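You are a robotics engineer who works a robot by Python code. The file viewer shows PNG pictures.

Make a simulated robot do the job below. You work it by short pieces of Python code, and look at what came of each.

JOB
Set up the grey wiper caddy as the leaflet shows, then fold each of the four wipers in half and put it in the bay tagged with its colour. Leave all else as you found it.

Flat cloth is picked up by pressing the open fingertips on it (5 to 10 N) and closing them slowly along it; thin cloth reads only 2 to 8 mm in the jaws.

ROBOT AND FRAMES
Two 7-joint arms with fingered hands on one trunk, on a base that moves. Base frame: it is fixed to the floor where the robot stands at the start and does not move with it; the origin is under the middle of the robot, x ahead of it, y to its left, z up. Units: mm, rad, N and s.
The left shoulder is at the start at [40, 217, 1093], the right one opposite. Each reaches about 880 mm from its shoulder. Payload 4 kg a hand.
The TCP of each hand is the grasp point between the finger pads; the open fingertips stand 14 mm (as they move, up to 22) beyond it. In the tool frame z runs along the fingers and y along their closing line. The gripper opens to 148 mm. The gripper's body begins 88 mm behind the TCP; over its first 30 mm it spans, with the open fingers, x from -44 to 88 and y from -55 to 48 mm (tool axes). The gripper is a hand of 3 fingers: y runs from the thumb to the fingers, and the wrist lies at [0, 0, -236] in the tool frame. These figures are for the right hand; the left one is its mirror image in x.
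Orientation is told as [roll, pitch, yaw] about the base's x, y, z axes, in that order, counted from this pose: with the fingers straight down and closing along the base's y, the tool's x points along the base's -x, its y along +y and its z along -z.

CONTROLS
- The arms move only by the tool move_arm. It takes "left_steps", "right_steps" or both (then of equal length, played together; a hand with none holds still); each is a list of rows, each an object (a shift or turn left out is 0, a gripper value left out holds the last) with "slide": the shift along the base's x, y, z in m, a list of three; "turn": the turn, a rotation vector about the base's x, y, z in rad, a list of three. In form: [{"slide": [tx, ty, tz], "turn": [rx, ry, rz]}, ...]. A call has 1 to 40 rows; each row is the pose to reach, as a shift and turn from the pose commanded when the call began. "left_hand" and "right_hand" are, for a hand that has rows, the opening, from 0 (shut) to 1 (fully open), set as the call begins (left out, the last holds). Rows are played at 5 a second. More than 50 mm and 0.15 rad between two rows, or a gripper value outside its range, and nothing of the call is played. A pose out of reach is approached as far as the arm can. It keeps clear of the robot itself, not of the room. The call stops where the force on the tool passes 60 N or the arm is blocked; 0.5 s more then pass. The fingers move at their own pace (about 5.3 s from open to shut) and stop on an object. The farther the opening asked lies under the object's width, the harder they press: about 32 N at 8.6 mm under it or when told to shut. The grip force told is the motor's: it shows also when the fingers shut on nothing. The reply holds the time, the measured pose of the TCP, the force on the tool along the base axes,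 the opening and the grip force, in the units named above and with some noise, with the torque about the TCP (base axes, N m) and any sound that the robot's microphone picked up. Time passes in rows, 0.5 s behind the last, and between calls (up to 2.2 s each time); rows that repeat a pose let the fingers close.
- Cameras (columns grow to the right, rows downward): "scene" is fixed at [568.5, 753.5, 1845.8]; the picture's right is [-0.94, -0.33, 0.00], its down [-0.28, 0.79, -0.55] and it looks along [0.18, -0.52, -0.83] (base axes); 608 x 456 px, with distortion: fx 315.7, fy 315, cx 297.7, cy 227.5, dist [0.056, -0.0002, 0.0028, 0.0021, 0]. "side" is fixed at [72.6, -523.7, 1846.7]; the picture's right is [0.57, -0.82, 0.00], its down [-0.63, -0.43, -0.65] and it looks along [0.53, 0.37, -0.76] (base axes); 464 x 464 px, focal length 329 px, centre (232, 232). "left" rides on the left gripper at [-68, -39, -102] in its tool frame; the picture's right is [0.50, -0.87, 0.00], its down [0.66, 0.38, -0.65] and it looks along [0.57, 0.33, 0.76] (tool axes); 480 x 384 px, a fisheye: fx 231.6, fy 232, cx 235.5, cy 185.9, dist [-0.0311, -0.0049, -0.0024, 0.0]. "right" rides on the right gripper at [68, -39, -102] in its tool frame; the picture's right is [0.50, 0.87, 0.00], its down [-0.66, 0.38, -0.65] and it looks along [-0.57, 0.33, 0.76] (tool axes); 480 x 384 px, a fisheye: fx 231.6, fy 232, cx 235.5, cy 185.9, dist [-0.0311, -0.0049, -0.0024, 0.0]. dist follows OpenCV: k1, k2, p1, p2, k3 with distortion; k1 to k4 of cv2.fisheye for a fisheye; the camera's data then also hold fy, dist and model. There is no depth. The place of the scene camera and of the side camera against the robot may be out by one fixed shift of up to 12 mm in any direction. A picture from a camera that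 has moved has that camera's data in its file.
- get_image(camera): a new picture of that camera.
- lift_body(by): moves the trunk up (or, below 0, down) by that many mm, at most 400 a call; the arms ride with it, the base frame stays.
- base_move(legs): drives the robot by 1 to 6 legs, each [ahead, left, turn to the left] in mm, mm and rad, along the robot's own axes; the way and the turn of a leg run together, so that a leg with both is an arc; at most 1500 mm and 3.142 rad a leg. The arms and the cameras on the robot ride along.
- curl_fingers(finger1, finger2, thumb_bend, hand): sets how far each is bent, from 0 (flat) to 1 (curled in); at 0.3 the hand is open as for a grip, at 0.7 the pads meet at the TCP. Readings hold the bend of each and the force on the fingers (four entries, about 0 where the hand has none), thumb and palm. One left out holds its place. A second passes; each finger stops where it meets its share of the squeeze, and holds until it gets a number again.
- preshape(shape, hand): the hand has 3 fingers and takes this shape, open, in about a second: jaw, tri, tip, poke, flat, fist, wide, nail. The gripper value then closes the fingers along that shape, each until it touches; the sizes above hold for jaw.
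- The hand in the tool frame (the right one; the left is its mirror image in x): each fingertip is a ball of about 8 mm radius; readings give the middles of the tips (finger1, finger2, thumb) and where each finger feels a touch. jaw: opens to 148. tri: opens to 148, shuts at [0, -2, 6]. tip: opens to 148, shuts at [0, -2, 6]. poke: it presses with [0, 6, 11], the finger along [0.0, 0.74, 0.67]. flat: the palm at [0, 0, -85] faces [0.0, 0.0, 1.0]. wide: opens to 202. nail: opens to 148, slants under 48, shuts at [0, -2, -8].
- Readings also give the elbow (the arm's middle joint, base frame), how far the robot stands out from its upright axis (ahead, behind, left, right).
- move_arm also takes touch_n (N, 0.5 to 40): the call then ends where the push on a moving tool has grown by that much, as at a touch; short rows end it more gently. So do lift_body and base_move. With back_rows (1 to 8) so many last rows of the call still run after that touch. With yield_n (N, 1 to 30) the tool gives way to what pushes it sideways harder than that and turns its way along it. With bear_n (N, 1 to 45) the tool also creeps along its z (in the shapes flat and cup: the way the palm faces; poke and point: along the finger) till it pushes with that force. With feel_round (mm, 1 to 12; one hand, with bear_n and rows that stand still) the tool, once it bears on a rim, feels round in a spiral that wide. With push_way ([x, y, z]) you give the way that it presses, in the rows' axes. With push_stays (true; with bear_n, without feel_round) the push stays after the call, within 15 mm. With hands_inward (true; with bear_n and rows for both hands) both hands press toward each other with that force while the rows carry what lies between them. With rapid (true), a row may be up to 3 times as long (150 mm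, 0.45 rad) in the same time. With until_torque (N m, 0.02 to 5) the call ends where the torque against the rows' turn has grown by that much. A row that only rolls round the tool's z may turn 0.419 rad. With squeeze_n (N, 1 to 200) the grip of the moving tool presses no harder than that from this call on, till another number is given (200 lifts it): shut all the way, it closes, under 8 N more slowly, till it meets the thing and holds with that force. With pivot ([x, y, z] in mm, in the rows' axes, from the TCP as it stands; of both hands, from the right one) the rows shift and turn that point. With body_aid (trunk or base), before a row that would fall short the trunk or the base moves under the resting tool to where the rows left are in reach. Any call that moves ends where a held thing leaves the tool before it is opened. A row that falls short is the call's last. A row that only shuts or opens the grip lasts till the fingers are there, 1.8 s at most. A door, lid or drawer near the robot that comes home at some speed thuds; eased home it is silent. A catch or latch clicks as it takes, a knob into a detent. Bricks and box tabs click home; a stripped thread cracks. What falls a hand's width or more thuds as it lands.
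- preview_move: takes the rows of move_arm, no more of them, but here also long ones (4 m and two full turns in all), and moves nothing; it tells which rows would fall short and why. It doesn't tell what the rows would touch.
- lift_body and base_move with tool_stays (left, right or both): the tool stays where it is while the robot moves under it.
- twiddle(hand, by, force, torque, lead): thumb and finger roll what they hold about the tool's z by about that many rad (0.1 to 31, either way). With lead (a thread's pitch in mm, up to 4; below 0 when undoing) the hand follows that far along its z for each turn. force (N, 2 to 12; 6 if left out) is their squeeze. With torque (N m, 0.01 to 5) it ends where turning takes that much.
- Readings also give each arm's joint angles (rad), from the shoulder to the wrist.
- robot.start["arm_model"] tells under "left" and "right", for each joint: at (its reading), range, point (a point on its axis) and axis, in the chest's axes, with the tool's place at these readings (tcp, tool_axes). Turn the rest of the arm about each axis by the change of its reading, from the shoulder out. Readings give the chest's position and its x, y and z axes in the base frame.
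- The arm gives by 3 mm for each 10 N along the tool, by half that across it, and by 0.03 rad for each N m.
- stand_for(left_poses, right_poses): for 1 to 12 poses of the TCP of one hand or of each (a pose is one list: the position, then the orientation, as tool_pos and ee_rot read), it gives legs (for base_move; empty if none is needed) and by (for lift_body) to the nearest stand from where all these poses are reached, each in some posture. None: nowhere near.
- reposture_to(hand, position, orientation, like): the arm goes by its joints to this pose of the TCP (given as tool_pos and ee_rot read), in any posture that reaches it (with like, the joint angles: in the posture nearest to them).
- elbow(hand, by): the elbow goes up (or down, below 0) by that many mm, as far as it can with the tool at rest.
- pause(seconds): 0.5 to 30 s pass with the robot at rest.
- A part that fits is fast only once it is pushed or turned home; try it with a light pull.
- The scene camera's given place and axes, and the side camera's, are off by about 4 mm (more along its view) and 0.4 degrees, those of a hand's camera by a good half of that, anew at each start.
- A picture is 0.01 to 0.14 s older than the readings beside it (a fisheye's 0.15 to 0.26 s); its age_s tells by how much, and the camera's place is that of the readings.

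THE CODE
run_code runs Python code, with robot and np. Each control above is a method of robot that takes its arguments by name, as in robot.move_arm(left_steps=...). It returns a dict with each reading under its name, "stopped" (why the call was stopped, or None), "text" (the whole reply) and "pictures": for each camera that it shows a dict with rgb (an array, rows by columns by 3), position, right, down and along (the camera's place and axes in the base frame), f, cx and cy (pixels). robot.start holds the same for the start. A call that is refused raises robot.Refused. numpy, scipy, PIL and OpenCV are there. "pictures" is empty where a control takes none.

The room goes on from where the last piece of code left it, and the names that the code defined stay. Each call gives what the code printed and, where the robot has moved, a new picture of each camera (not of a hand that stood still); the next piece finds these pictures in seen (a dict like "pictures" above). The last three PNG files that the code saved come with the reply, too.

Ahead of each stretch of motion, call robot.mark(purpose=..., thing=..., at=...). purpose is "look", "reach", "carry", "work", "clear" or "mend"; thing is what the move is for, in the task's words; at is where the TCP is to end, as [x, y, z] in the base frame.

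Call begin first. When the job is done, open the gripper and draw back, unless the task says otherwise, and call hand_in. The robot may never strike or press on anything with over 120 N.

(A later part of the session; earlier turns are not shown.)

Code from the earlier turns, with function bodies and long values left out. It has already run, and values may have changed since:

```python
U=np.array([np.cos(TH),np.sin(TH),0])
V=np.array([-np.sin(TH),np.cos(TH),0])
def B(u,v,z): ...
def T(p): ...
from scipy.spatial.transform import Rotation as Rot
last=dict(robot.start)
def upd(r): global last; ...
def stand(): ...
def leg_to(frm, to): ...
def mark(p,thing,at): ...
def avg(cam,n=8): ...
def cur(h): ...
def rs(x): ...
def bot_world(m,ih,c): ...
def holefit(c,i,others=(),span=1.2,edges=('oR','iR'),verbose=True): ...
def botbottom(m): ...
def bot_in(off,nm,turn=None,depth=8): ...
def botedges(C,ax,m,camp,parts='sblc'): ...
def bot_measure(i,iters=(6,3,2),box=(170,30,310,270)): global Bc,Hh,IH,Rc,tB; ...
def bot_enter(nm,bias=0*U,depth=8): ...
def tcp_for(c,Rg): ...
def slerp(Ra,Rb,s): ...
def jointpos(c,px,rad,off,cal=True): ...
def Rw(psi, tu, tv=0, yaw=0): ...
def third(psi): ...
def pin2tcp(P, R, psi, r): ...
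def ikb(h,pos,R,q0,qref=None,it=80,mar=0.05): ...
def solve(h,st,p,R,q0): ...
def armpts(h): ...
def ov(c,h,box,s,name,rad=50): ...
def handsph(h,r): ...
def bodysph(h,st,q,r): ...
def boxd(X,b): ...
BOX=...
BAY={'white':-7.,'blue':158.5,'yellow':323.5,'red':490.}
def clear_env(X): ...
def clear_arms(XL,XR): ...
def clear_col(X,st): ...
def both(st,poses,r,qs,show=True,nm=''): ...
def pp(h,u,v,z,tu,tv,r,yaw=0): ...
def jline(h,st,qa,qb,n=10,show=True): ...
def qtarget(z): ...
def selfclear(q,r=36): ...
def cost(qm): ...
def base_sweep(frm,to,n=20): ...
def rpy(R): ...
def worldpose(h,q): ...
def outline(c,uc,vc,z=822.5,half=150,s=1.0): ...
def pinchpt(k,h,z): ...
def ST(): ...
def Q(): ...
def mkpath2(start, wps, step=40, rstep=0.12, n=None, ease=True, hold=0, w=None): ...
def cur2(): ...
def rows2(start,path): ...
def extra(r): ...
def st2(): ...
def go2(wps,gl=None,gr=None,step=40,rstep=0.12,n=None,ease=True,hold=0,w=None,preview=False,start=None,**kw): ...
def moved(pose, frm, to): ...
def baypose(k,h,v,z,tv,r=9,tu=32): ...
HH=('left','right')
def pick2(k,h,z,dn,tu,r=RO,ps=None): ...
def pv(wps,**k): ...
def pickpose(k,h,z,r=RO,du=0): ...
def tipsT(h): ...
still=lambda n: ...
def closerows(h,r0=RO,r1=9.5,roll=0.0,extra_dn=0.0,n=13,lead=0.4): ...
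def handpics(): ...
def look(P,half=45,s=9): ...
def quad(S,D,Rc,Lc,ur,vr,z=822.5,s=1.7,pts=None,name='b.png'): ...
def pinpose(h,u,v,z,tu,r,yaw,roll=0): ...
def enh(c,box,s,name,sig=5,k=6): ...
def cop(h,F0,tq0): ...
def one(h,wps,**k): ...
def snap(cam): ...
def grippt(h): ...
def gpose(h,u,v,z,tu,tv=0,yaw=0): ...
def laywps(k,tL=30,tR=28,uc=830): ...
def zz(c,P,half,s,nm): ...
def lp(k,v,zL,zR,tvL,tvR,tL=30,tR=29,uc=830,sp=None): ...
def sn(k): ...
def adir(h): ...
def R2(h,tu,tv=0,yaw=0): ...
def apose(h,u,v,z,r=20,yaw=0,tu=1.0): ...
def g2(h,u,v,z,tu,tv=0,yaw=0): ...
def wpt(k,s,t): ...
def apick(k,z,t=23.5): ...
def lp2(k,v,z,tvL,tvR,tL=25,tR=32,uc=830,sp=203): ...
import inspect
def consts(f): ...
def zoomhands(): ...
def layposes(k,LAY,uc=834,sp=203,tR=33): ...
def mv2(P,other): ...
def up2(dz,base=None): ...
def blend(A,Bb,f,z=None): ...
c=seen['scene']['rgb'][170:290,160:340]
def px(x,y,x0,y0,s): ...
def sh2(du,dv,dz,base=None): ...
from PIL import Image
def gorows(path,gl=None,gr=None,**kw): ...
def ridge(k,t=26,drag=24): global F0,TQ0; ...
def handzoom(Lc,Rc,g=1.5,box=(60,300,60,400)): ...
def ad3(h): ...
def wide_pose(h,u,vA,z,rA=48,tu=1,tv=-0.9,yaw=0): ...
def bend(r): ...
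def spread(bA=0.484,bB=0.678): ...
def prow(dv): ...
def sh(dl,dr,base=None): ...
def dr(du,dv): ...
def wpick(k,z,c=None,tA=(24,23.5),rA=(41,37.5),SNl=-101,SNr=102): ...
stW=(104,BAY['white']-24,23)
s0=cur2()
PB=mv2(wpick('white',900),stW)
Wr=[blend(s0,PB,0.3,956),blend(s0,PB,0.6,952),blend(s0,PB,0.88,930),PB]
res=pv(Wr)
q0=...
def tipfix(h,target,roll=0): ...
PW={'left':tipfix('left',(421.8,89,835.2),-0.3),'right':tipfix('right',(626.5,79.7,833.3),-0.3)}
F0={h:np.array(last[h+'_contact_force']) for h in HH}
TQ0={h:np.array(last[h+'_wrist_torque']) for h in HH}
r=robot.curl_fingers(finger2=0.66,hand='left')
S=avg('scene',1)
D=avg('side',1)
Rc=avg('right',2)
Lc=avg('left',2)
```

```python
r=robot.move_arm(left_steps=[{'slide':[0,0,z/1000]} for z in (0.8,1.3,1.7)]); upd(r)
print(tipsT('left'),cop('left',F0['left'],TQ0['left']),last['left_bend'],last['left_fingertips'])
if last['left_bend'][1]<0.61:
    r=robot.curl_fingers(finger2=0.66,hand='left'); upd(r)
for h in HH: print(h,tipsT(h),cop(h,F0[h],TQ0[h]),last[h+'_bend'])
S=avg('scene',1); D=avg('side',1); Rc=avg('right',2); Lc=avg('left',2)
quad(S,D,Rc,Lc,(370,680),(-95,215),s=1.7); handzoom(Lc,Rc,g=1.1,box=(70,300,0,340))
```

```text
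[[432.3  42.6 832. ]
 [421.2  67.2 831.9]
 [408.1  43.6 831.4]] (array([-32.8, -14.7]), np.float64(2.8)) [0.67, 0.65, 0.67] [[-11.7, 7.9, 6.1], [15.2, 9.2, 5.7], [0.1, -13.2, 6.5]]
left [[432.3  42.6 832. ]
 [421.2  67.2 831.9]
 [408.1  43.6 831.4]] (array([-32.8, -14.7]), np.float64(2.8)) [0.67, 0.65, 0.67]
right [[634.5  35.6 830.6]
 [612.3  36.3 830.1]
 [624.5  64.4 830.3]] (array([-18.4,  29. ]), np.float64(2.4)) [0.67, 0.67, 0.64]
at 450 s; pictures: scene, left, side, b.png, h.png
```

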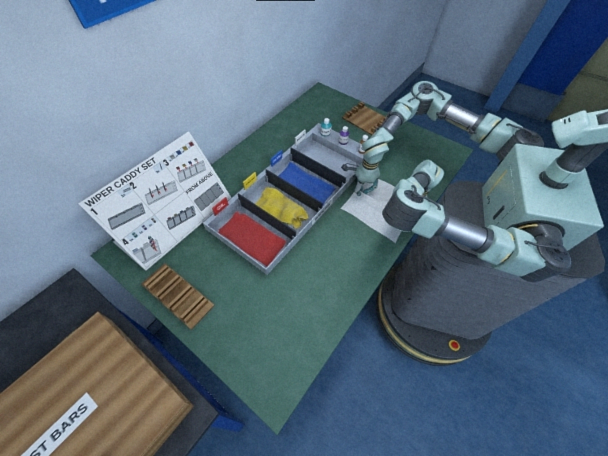

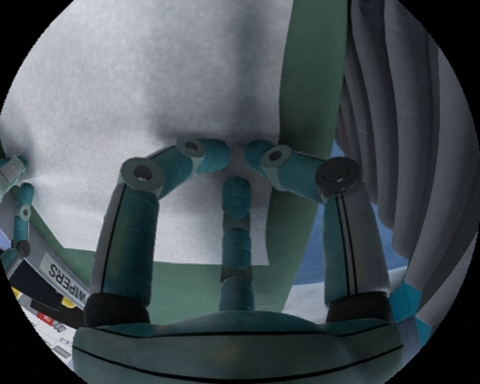

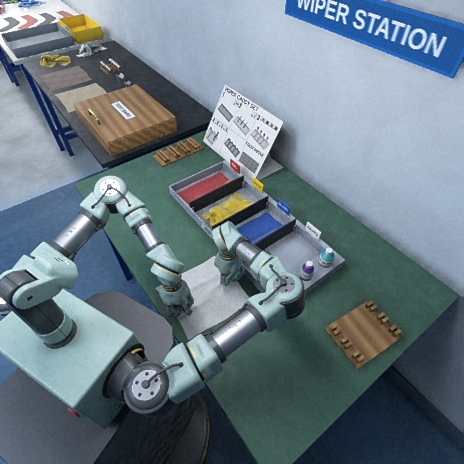

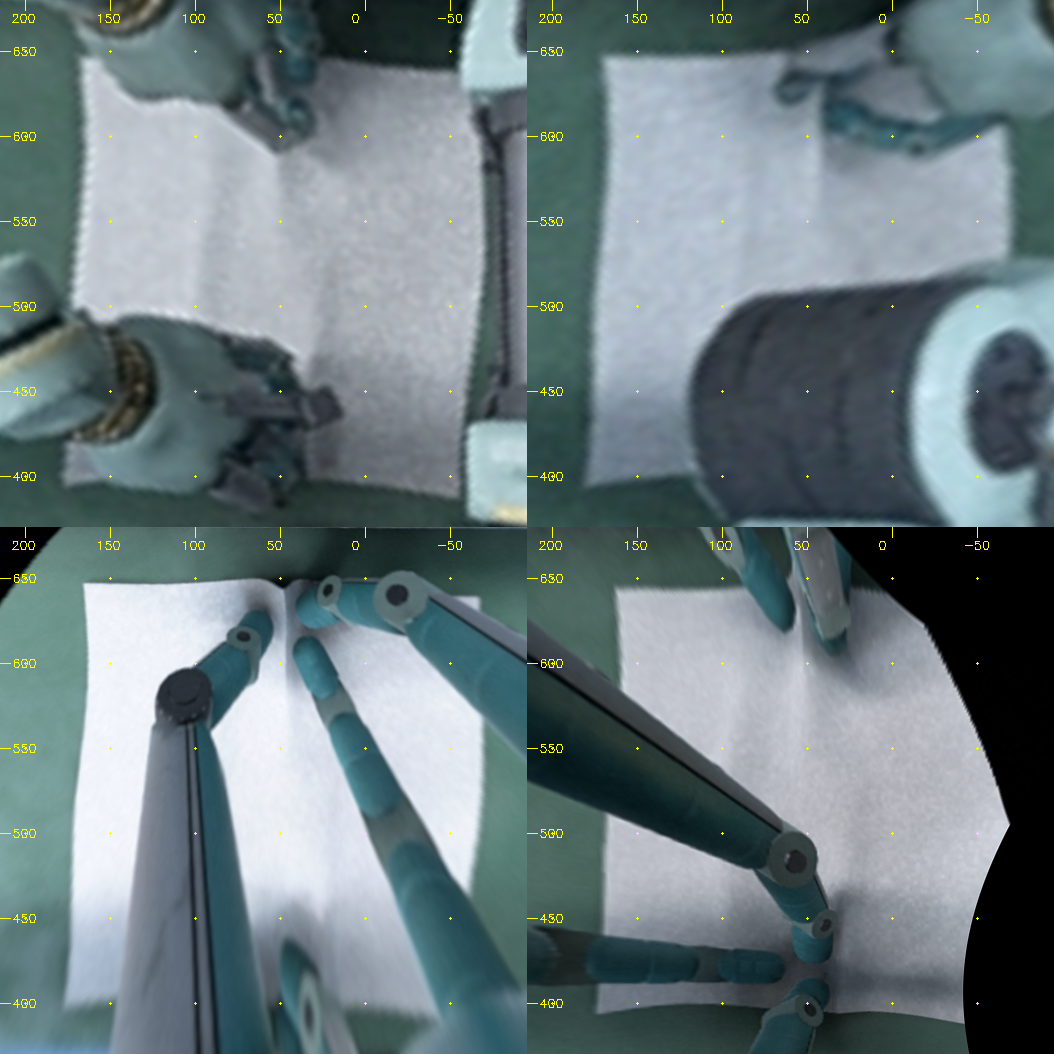

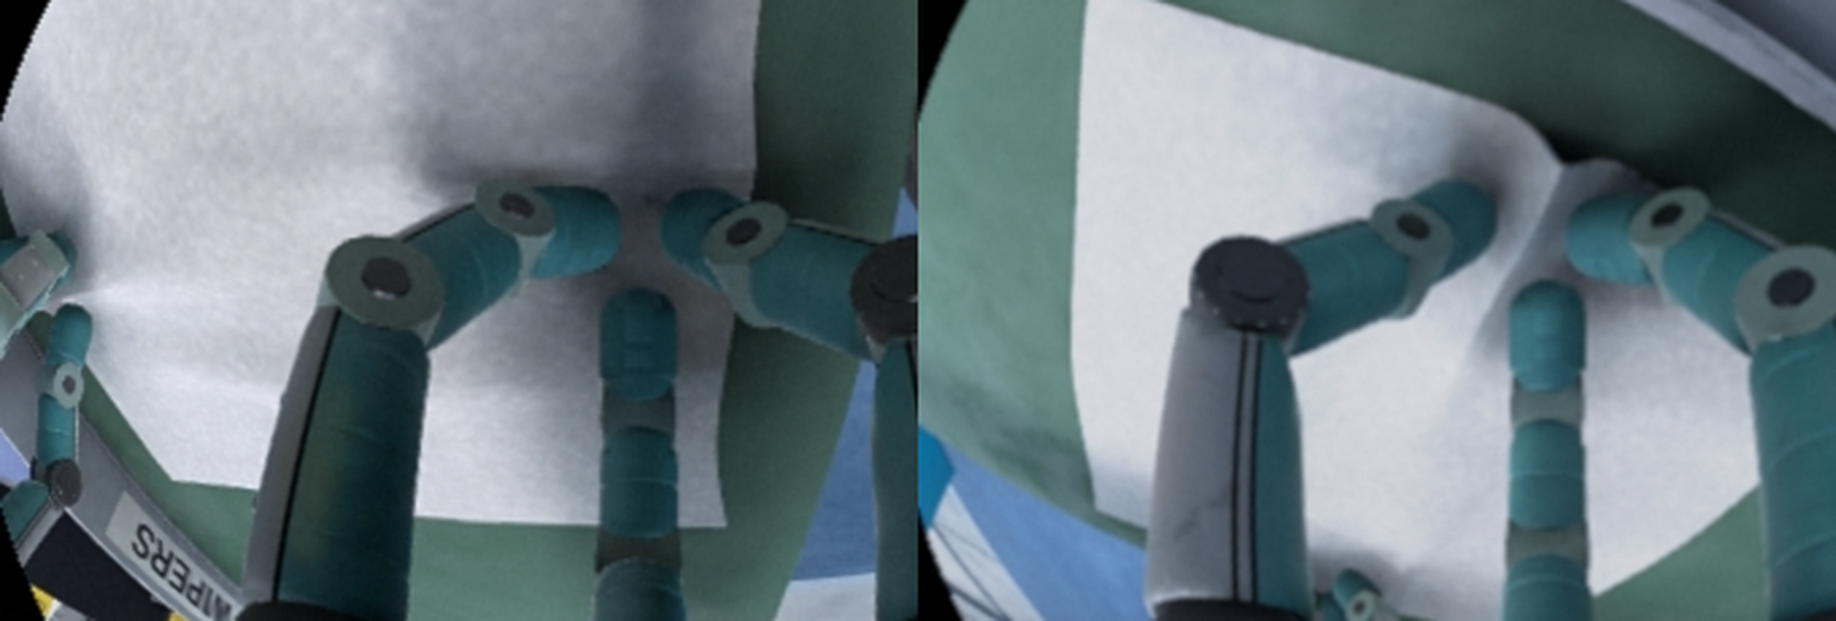

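```python
Lc=avg('left',8); D=avg('side',8); Rc=avg('right',6)
def stretch(c,box,s,lo=None,hi=None):
    y0,y1,x0,x1=box; a=np.array(c.get('fl',c['rgb']),float)[y0:y1,x0:x1]
    g=a.mean(2); lo=np.percentile(g,25) if lo is None else lo; hi=np.percentile(g,99) if hi is None else hi
    b=np.clip((a-lo)/(hi-lo)*255,0,255).astype(np.uint8)
    return np.array(Image.fromarray(b).resize((int((x1-x0)*s),int((y1-y0)*s)),Image.BICUBIC))
a=stretch(Lc,(60,280,100,320),3.6,40,170); b=stretch(D,(250,345,150,245),792/95,60,230); 
Image.fromarray(np.hstack([a,b[:792,:792]])).save('h.png')
c=stretch(Rc,(170,330,110,300),5,120,240); Image.fromarray(c).save('b.png')
```

```text
Traceback (most recent call last):
  File "code211", line 8, in <module>
    Image.fromarray(np.hstack([a,b[:792,:792]])).save('h.png')
                    ~~~~~~~~~^^^^^^^^^^^^^^^^^^
ValueError: all the input array dimensions except for the concatenation axis must match exactly, but along dimension 0, the array at index 0 has size 792 and the array at index 1 has size 791
at 450 s; pictures: none, as the robot has not moved
```

```python
Image.fromarray(np.hstack([a[:790],b[:790]])).save('h.png')
c=stretch(Rc,(170,330,110,300),5,120,240); Image.fromarray(c).save('b.png')
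```

```text
at 450 s; pictures: h.png, b.png
```

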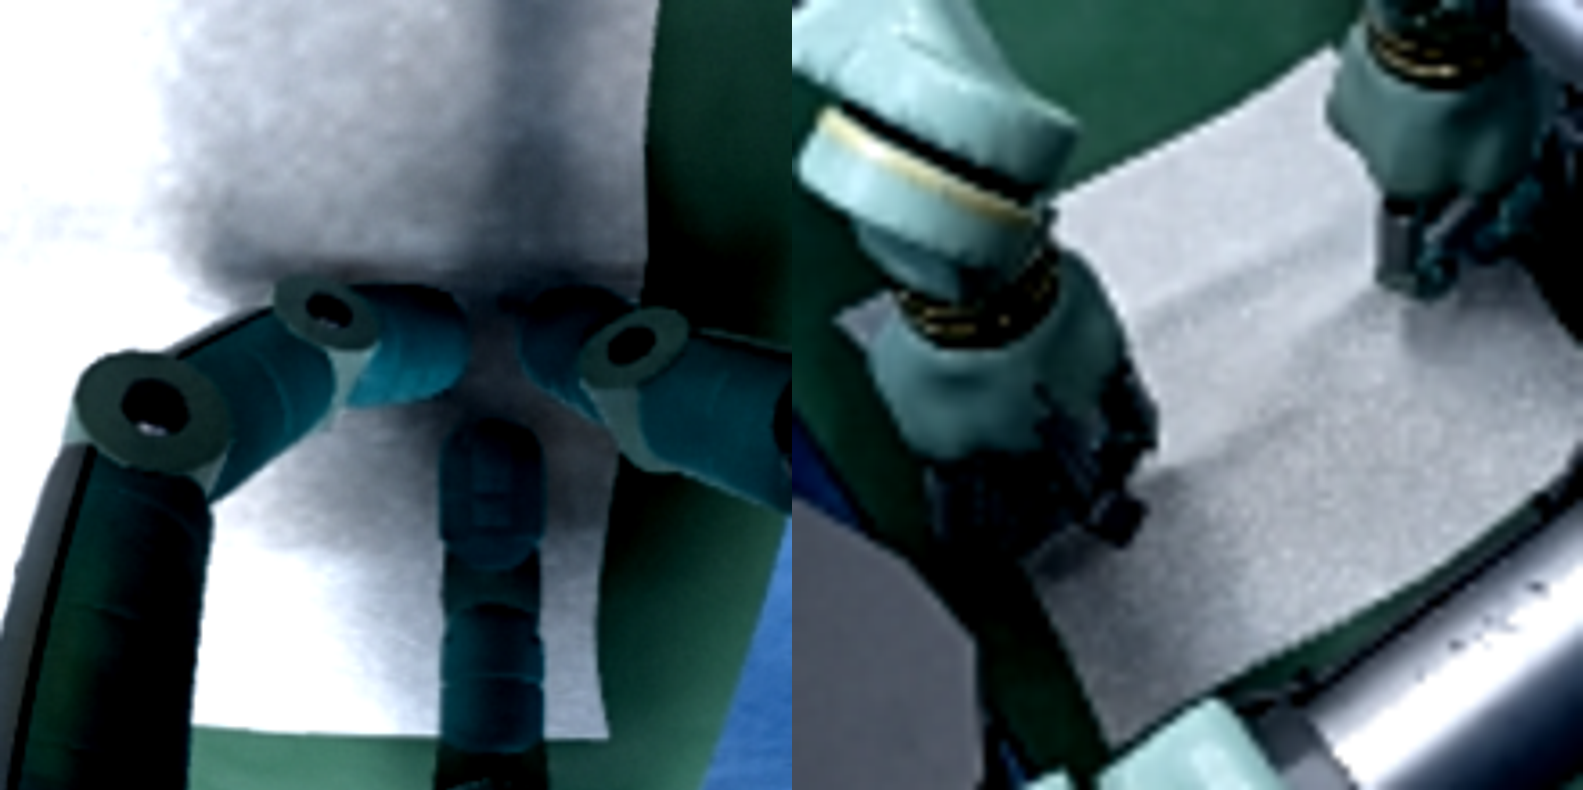

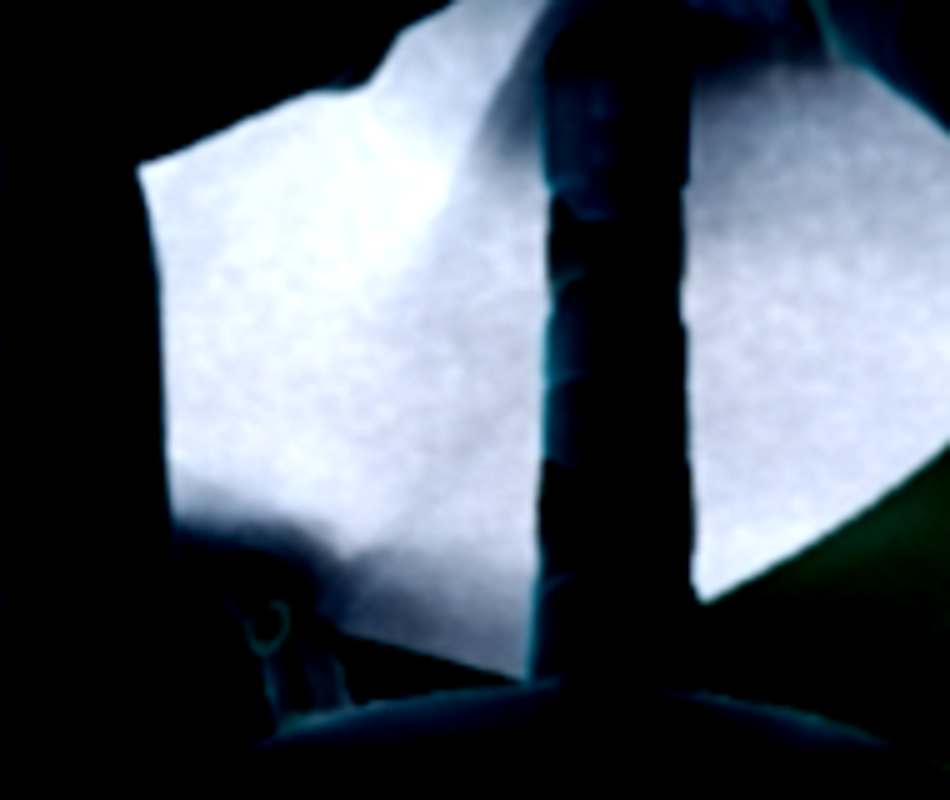

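```python
mark('mend','white wiper (set the left tips anew)',cur('left')[0]-14*V)
def L(rows,**k):
    r=robot.move_arm(left_steps=[{'slide':list((U*a+V*b+np.array([0,0,c]))/1000)} for a,b,c in rows],**k); upd(r); extra(r); return r
L([(0,0,6),(0,-3,14),(0,-10,16),(0,-14,16)])
r=robot.curl_fingers(finger2=0.552,hand='left'); upd(r)
print(tipsT('left'))
F0['left']=np.array(last['left_contact_force']); TQ0['left']=np.array(last['left_wrist_torque'])
S=avg('scene',1); D=avg('side',4); Rc=avg('right',2); Lc=avg('left',4)
quad(S,D,Rc,Lc,(370,680),(-95,215),s=1.7)
a=stretch(Lc,(60,280,100,320),3.6,40,190); b=stretch(D,(250,345,150,245),792/95,60,230)
Image.fromarray(np.hstack([a[:790],b[:790]])).save('h.png')
```

```text
['stopped in row 3 (left hand): the held thing left the tool; the commanded pose is now the measured one']
[[431.8  35.2 846.8]
 [420.9  77.1 846.3]
 [407.6  36.2 846.2]]
at 452 s; pictures: scene, left, side, b.png, h.png
```

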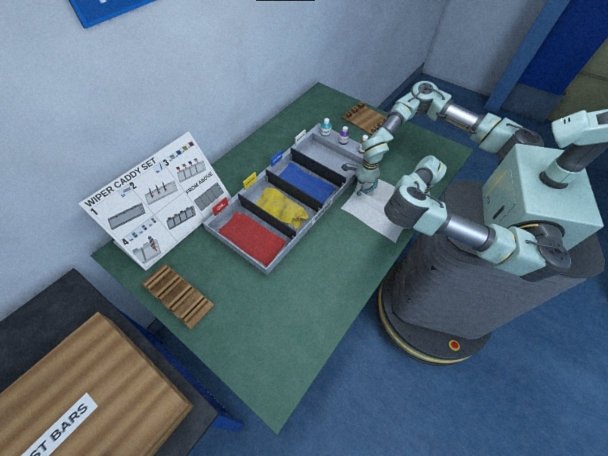

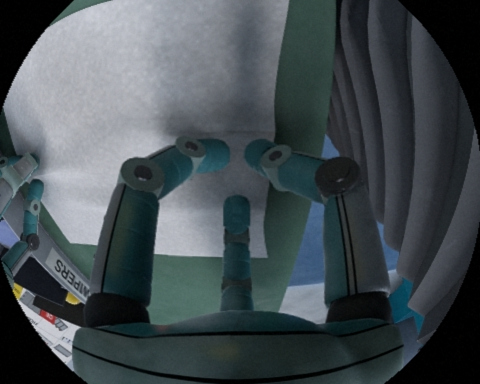

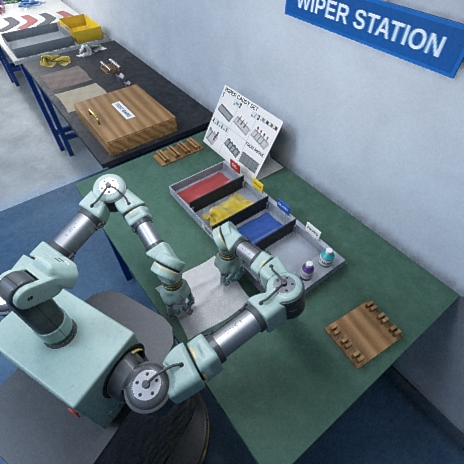

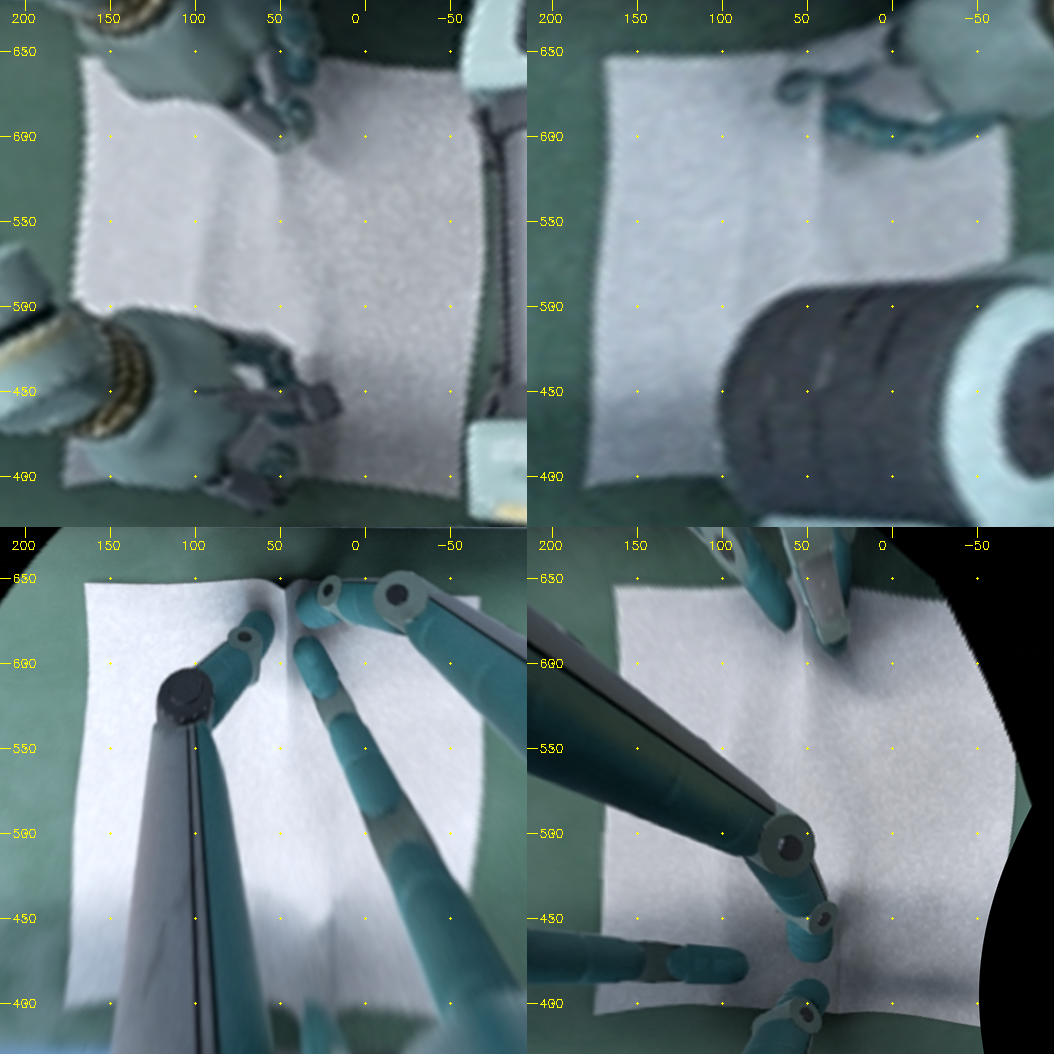

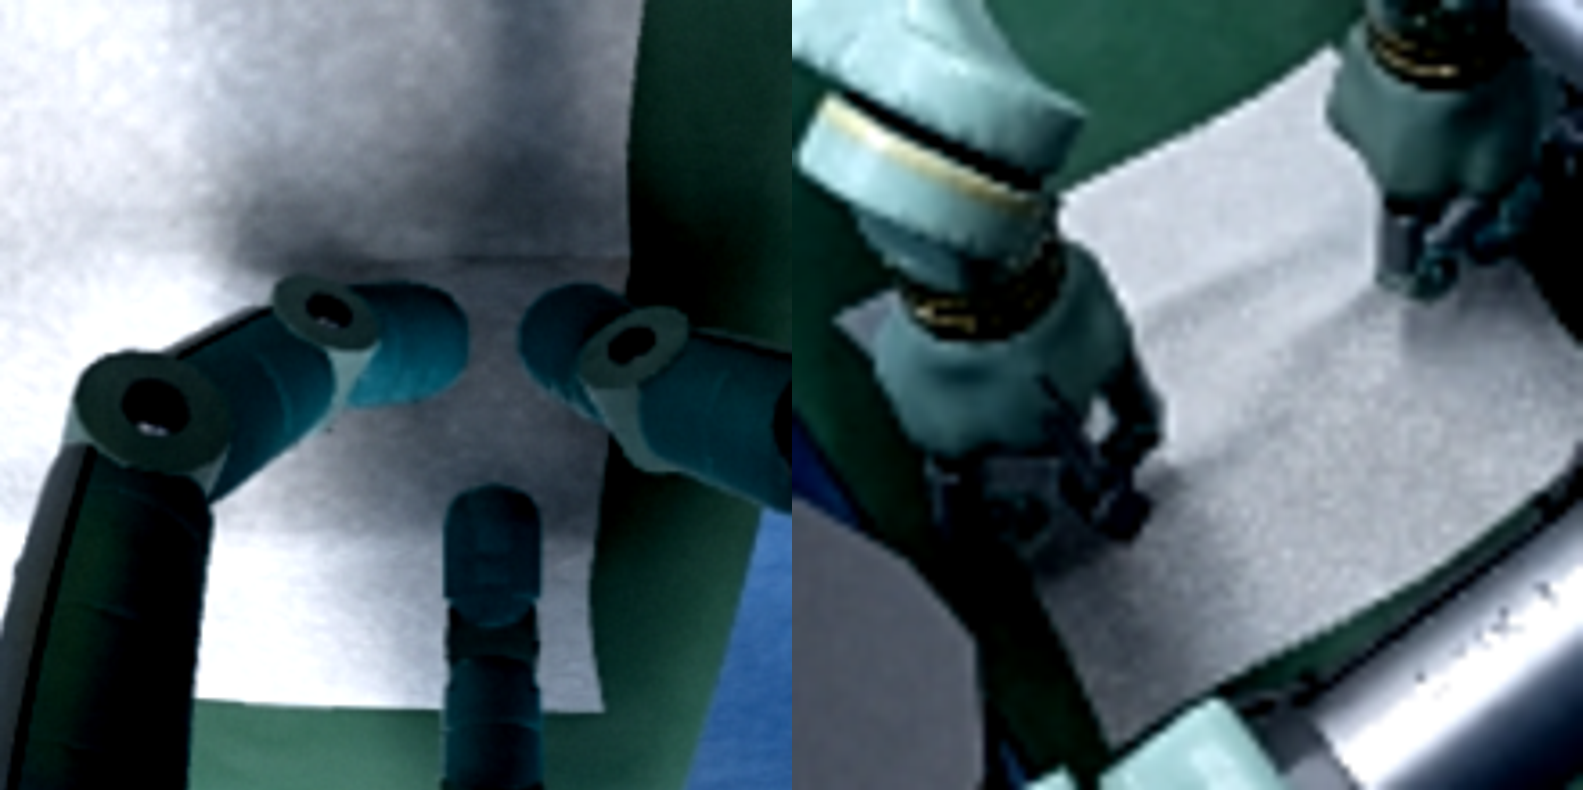

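```python
mark('work','white wiper (pinch up its middle line)',cur('left')[0]-2.5*V+np.array([0,0,-15]))
L([(0,-2,-4),(0,-2.5,-9),(0,-2.5,-13),(0,-2.5,-15.3)])
print(tipsT('left'),cop('left',F0['left'],TQ0['left']))
fz=last['left_contact_force'][2]-F0['left'][2]
if 0.5<fz<4.5:
    r=robot.curl_fingers(finger2=0.655,hand='left'); upd(r)
    print(tipsT('left'),cop('left',F0['left'],TQ0['left']),last['left_bend'])
S=avg('scene',1); D=avg('side',4); Rc=avg('right',2); Lc=avg('left',4)
quad(S,D,Rc,Lc,(370,680),(-95,215),s=1.7)
a=stretch(Lc,(60,280,100,320),3.6,30,170); b=stretch(D,(250,345,150,245),792/95,60,230)
Image.fromarray(np.hstack([a[:790],b[:790]])).save('h.png')
```

```text
[[431.9  33.  832.1]
 [421.   75.9 831.1]
 [407.8  34.  831.4]] (array([-73.8, -52.7]), np.float64(1.5))
[[431.8  34.1 832.8]
 [420.8  62.5 831.8]
 [407.6  35.1 832.1]] (array([ 9.9, 23.1]), np.float64(4.8)) [0.67, 0.62, 0.67]
at 455 s; pictures: scene, left, side, b.png, h.png
```

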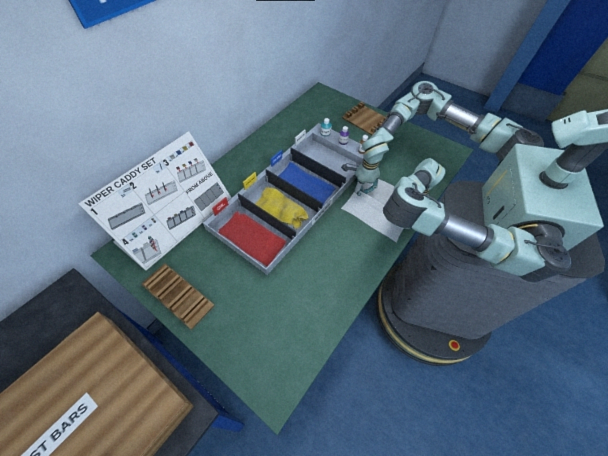

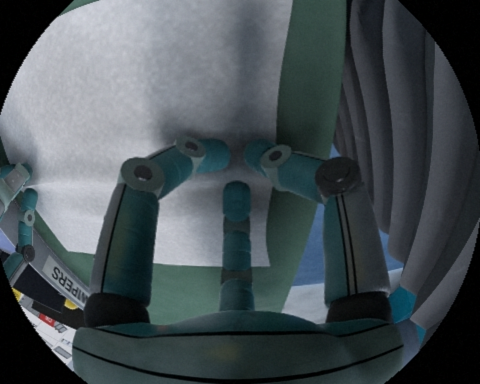

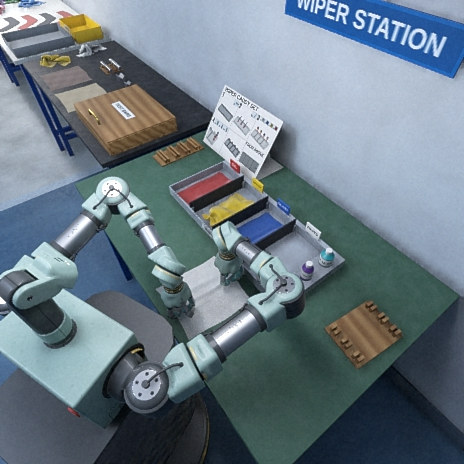

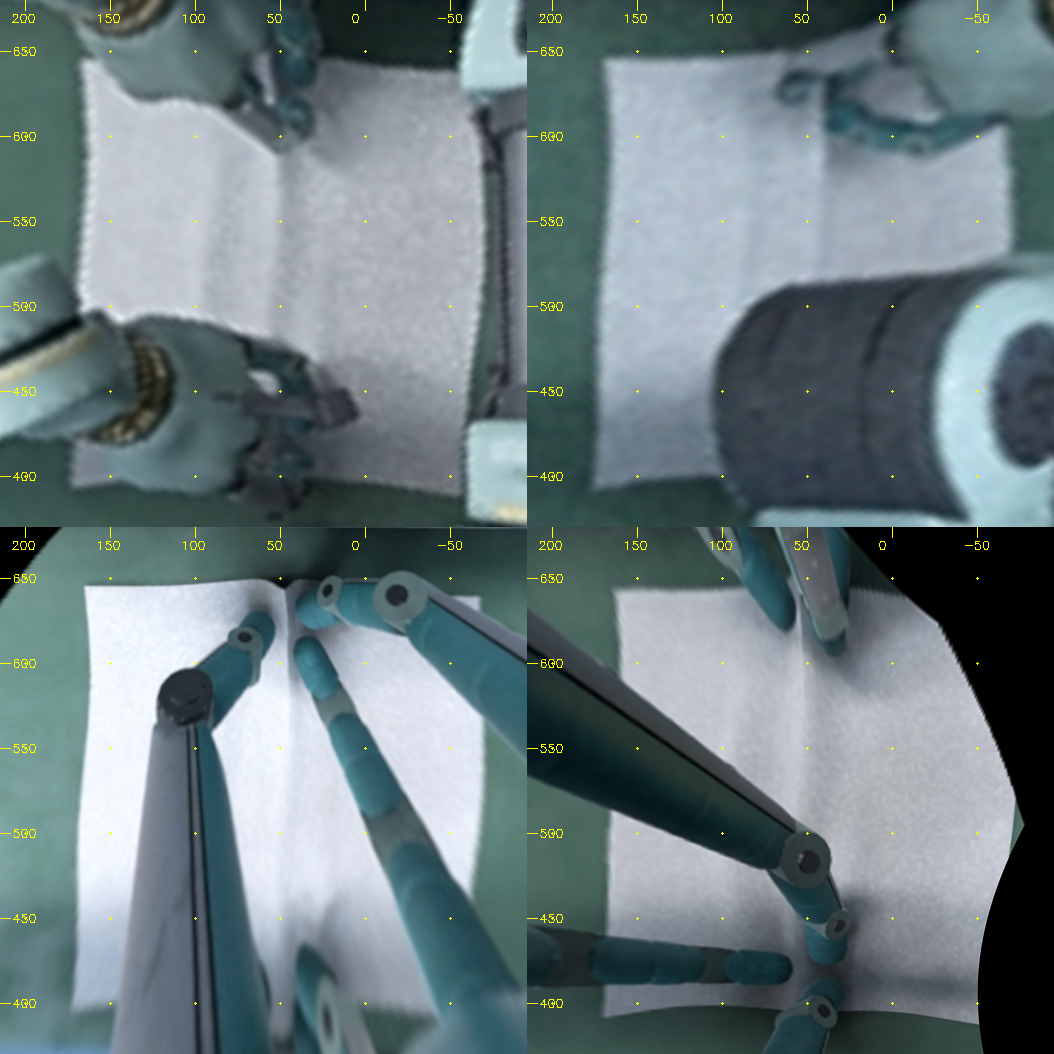

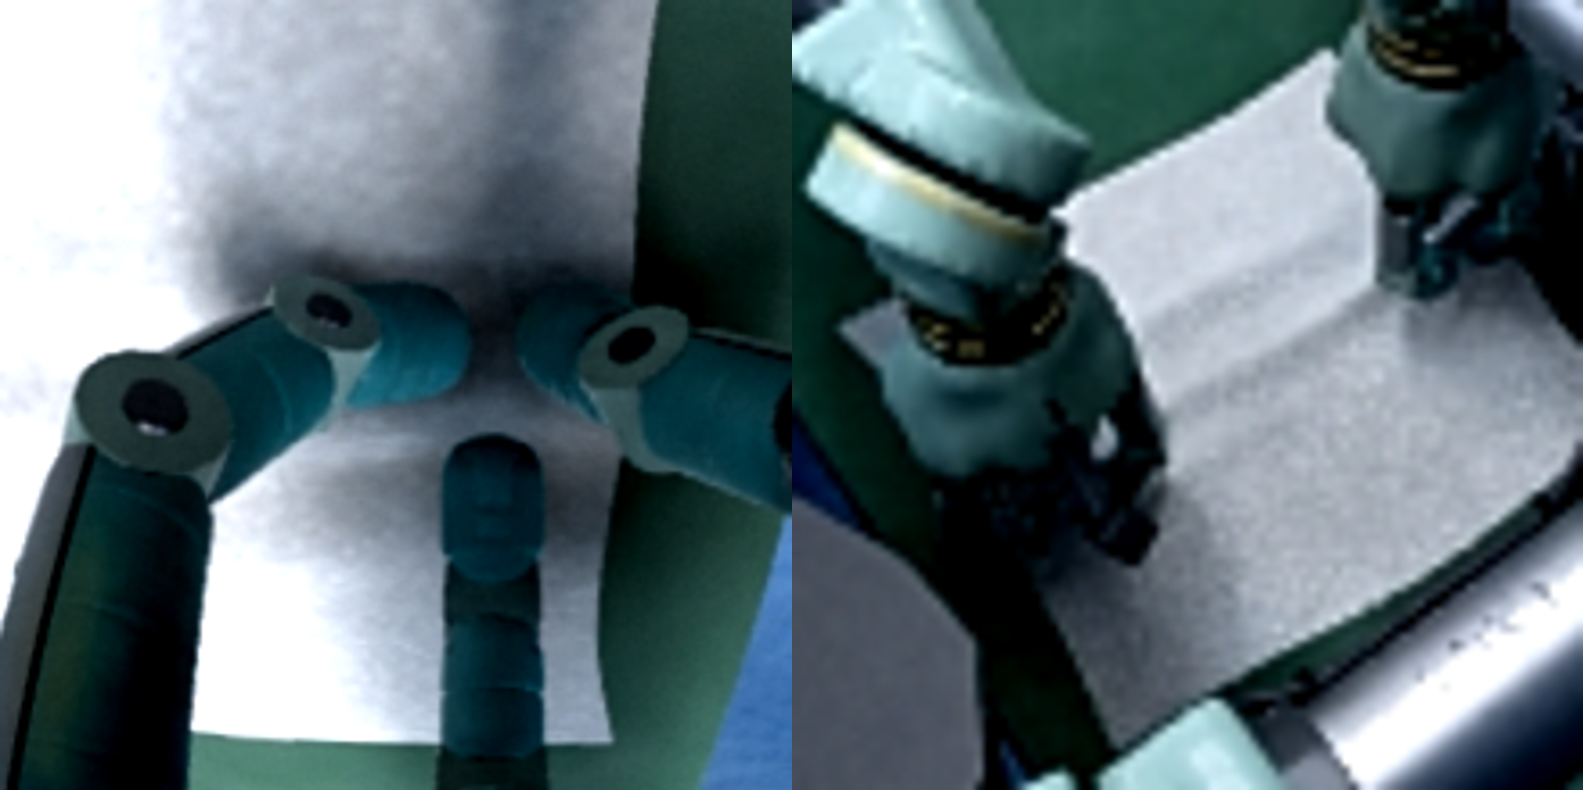

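```python
for h in ('right','left'):
    r=robot.curl_fingers(finger1=0.708,finger2=0.708,thumb_bend=0.722,hand=h); upd(r)
for h in HH: print(h,tipsT(h),cop(h,F0[h],TQ0[h]),last[h+'_bend'],last[h+'_fingertips'])
mark('carry','white wiper',cur('right')[0]+np.array([0,0,45]))
rows=[{'slide':[0,0,z/1000]} for z in (1.2,2.4,4,7,13,22,31,40,45)]
r=robot.move_arm(left_steps=rows,right_steps=rows); upd(r); extra(r)
for h in HH: print(h,tipsT(h),last[h+'_bend'])
S=snap('scene'); D=snap('side'); Rc=snap('right'); Lc=snap('left')
quad(S,D,Rc,Lc,(370,680),(-95,215),s=1.7); handzoom(Lc,Rc,g=1.1,box=(70,330,0,340))
```

```text
left [[426.8  35.7 833.2]
 [421.   55.7 831.7]
 [413.3  38.3 834.7]] (array([-10. ,  21.2]), np.float64(7.3)) [0.68, 0.65, 0.71] [[-8.7, 4.2, 6.6], [11.8, 8.1, 7.8], [-0.2, -6.6, 4.9]]
right [[631.8  37.  830.7]
 [613.5  38.6 830.6]
 [624.5  52.1 830.7]] (array([-64.3,  24.3]), np.float64(3.0)) [0.68, 0.68, 0.69] [[8.8, 5.7, 6.8], [-9.6, 5.1, 6.6], [0.7, -9.0, 6.5]]
left [[427.4  33.6 876.4]
 [420.3  52.1 874.8]
 [413.9  36.3 877.9]] [0.69, 0.67, 0.7]
right [[633.1  36.1 874.8]
 [614.8  37.8 874.7]
 [625.8  51.3 874.9]] [0.68, 0.68, 0.69]
at 459 s; pictures: scene, right, left, side, b.png, h.png
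```

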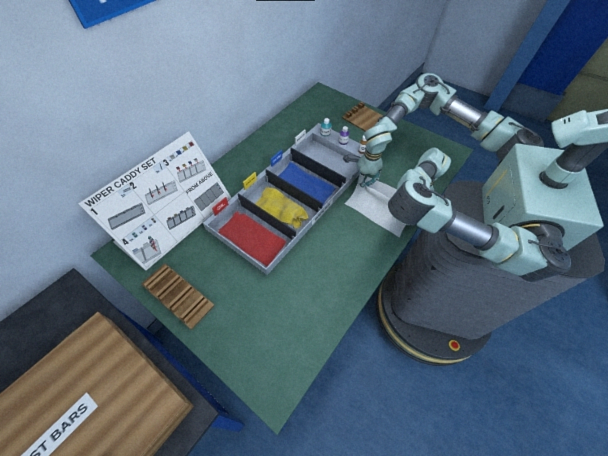

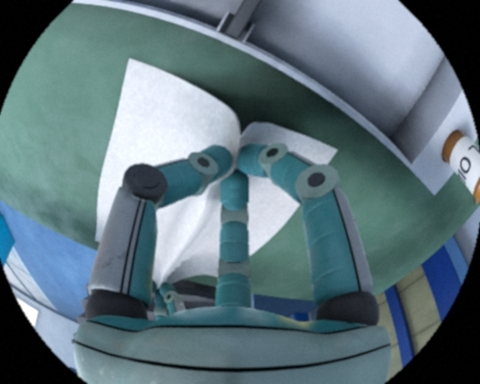

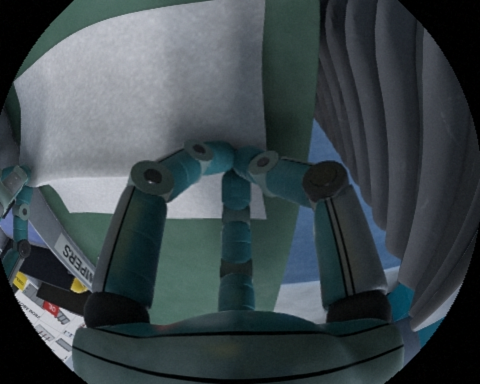

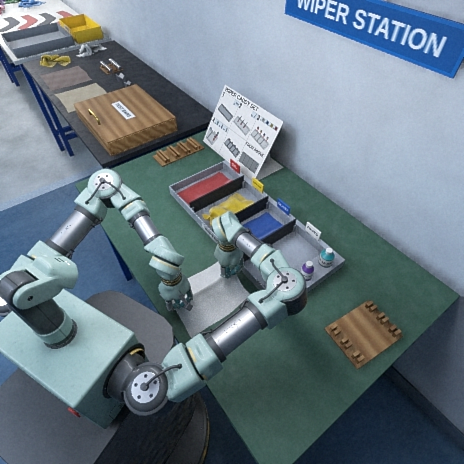

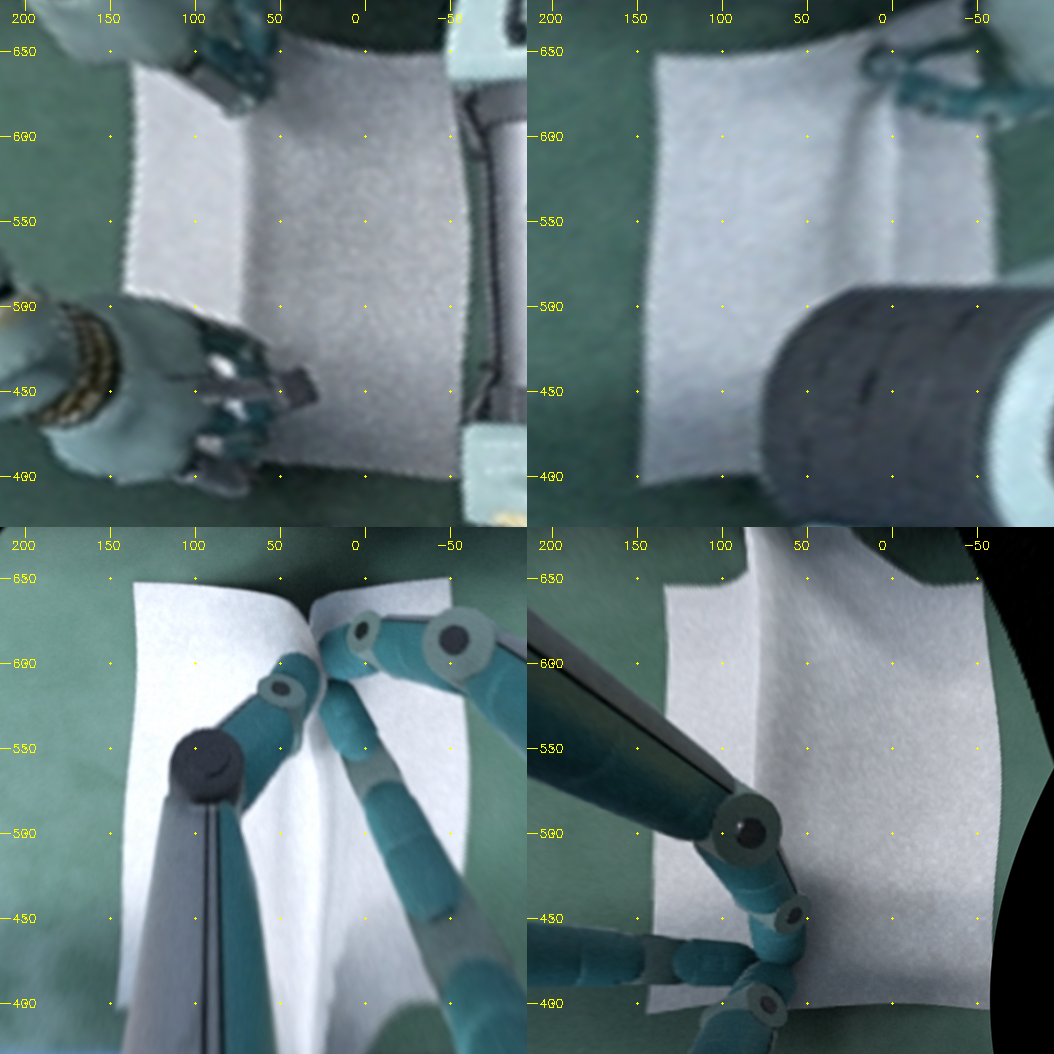

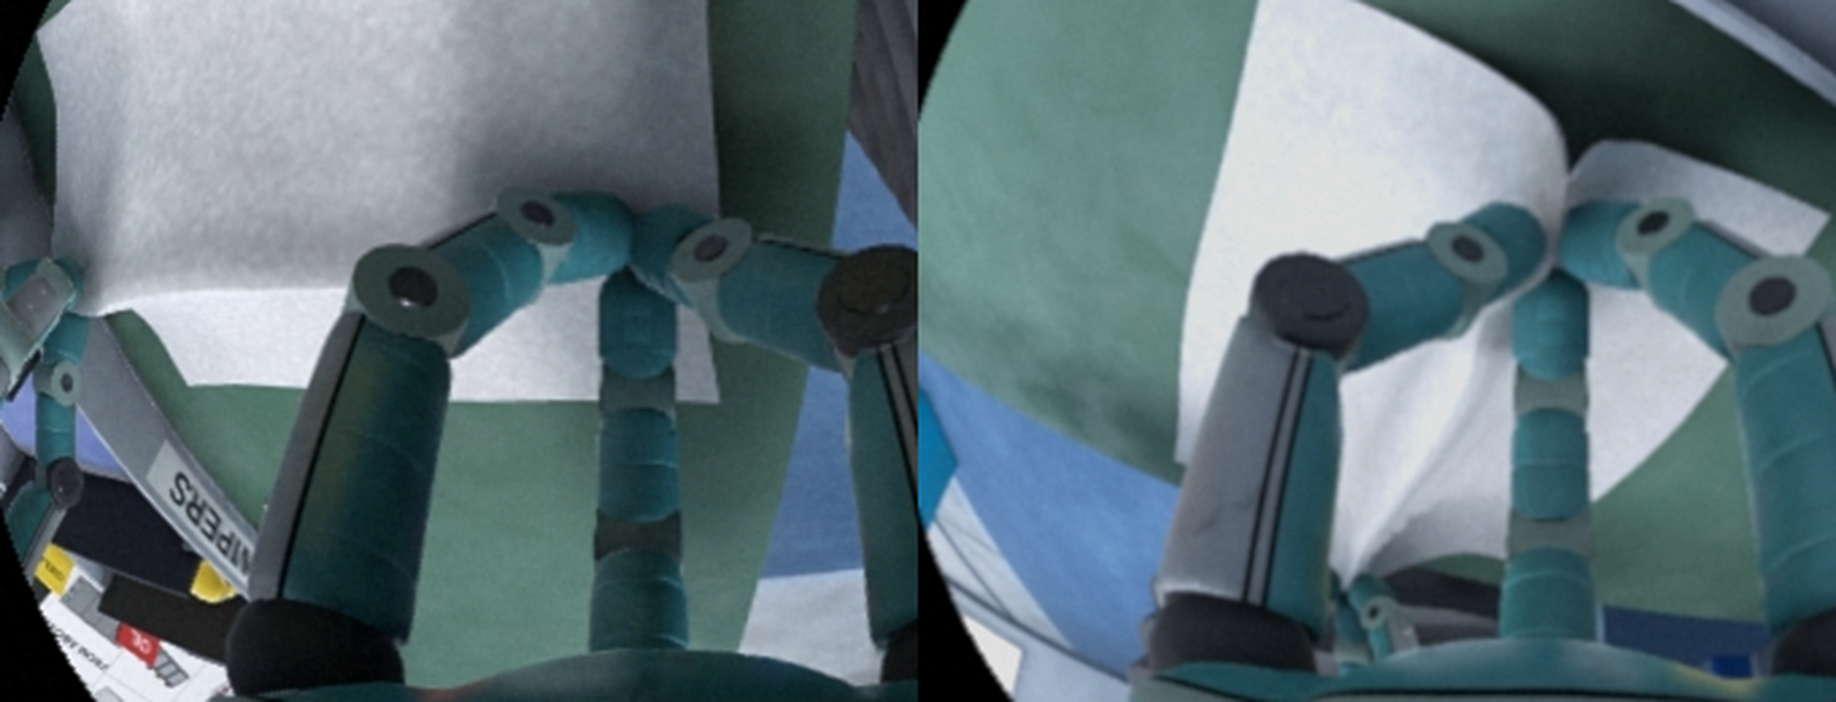

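```python
for k,v in BOX.items(): print(k,np.round(np.array(v,float).ravel(),0))
LAYW=[(112,1034,0,26,27),(113,1010,0,25,27),(102,990,-2,21,26),(80,974,-5,16,25),(40,950,-10,10,24),(0,910,-14,5,23),(-24,882,-15,2,22.5),(-42,863,-16,0,22.5)]
P_=layposes('white',LAYW,sp=203.5,uc=833)
q0={h:np.array(last[h+'_joint angles']) for h in HH}
def clr(h,st,q,r):
    X,_=bodysph(h,st,q,r); return {k:round(float(np.min(boxd(X,b))),1) for k,b in BOX.items() if np.min(boxd(X,b))<40}
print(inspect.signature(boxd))
for P,l in zip(P_,LAYW):
    q0=both(ST(),P,8,q0,show=False)
    try: print(l[:2],[clr(h,ST(),q0[h],8) for h in HH])
    except Exception as e: print(e); break
```

```text
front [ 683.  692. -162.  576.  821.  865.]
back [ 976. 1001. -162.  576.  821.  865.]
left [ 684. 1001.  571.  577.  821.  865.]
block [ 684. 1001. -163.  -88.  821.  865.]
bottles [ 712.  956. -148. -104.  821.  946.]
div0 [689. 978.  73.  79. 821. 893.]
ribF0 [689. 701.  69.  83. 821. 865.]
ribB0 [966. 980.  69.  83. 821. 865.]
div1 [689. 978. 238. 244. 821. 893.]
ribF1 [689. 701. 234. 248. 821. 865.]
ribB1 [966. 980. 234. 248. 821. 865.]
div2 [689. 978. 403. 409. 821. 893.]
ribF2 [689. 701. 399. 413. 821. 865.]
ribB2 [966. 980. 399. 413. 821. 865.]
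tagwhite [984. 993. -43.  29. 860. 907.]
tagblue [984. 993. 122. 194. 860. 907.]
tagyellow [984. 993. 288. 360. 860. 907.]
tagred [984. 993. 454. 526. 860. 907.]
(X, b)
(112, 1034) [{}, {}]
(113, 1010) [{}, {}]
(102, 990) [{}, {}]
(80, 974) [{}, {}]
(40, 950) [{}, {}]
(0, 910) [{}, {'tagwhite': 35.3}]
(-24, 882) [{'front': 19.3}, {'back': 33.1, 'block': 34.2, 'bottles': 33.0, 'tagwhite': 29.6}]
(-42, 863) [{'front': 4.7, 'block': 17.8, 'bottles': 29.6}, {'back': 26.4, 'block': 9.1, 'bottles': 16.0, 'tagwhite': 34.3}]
at 459 s; pictures: none, as the robot has not moved
```

```python
s0=cur2()
W1=[up2(68),blend(s0,P_[0],0.12,1005),blend(s0,P_[0],0.42,1040),blend(s0,P_[0],0.75,1043),P_[0]]
for w_ in W1: print([T(w_[h][0]).round(0) for h in HH], np.linalg.norm(w_['left'][0]-w_['right'][0]).round(1))
res=pv(W1+P_[1:]); print(res)
if res[1]==['every row is in reach']:
    mark('carry','white wiper',P_[0]['right'][0])
    go2(W1,step=24,rstep=0.09)
    for h in HH: print(h,grippt(h)[1],last[h+'_bend'])
```

```text
[array([420.,  40., 951.]), array([625.,  42., 949.])] 204.9
[array([ 457.,   47., 1005.]), array([ 661.,   49., 1005.])] 204.7
[array([ 549.,   66., 1040.]), array([ 753.,   67., 1040.])] 204.1
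[array([ 651.,   87., 1043.]), array([ 855.,   86., 1043.])] 203.4
[array([ 728.,  103., 1039.]), array([ 931.,  101., 1038.])] 203.0
(18, ['every row is in reach'])
left t 464.6 T [ 727.9  104.3 1039.1] zdir [ 0.46  0.   -0.89] ydir [0.77 0.5  0.4 ] F [ 0.2  0.6 -0.8] tq [-0.07 -0.02 -0.1 ] gap 0.0 gf 0.0 stop None
   q [ 2.01 -0.07 -1.81  1.09 -1.8   1.41 -2.26] elb [ 385.  263. 1242.] tips [[-8.2, 5.1, 6.9], [11.0, 7.2, 8.2], [-0.2, -6.6, 4.9]] stand [106.1 -30.   23.1] chestz 1094.2
   ff [0.0, 0.1, 0.0, 0.1, 0.0, 0.0] meanF [2.0, 2.16, 5.59]
right t 464.6 T [ 930.6  101.3 1038. ] zdir [ 0.55  0.37 -0.75] ydir [-0.   -0.9  -0.44] F [-0.2  1.7 -1.1] tq [-0.15 -0.07 -0.07] gap 2.6 gf 0.0 stop None
   q [ 1.78  0.33 -1.6   0.71 -1.96  1.22 -0.95] elb [ 581. -161. 1168.] tips [[8.8, 5.7, 6.8], [-9.6, 5.1, 6.6], [0.7, -9.0, 6.5]] stand [106.1 -30.   23.1] chestz 1094.2
   ff [0.0, 0.0, 0.0, 0.1, 0.0, 0.0] meanF [-0.62, 0.25, 2.66]
left [ 728.71  109.11 1032.16] [0.69, 0.67, 0.7]
right [ 930.47  106.57 1031.76] [0.68, 0.68, 0.7]
at 465 s; pictures: scene, right, left, side
```

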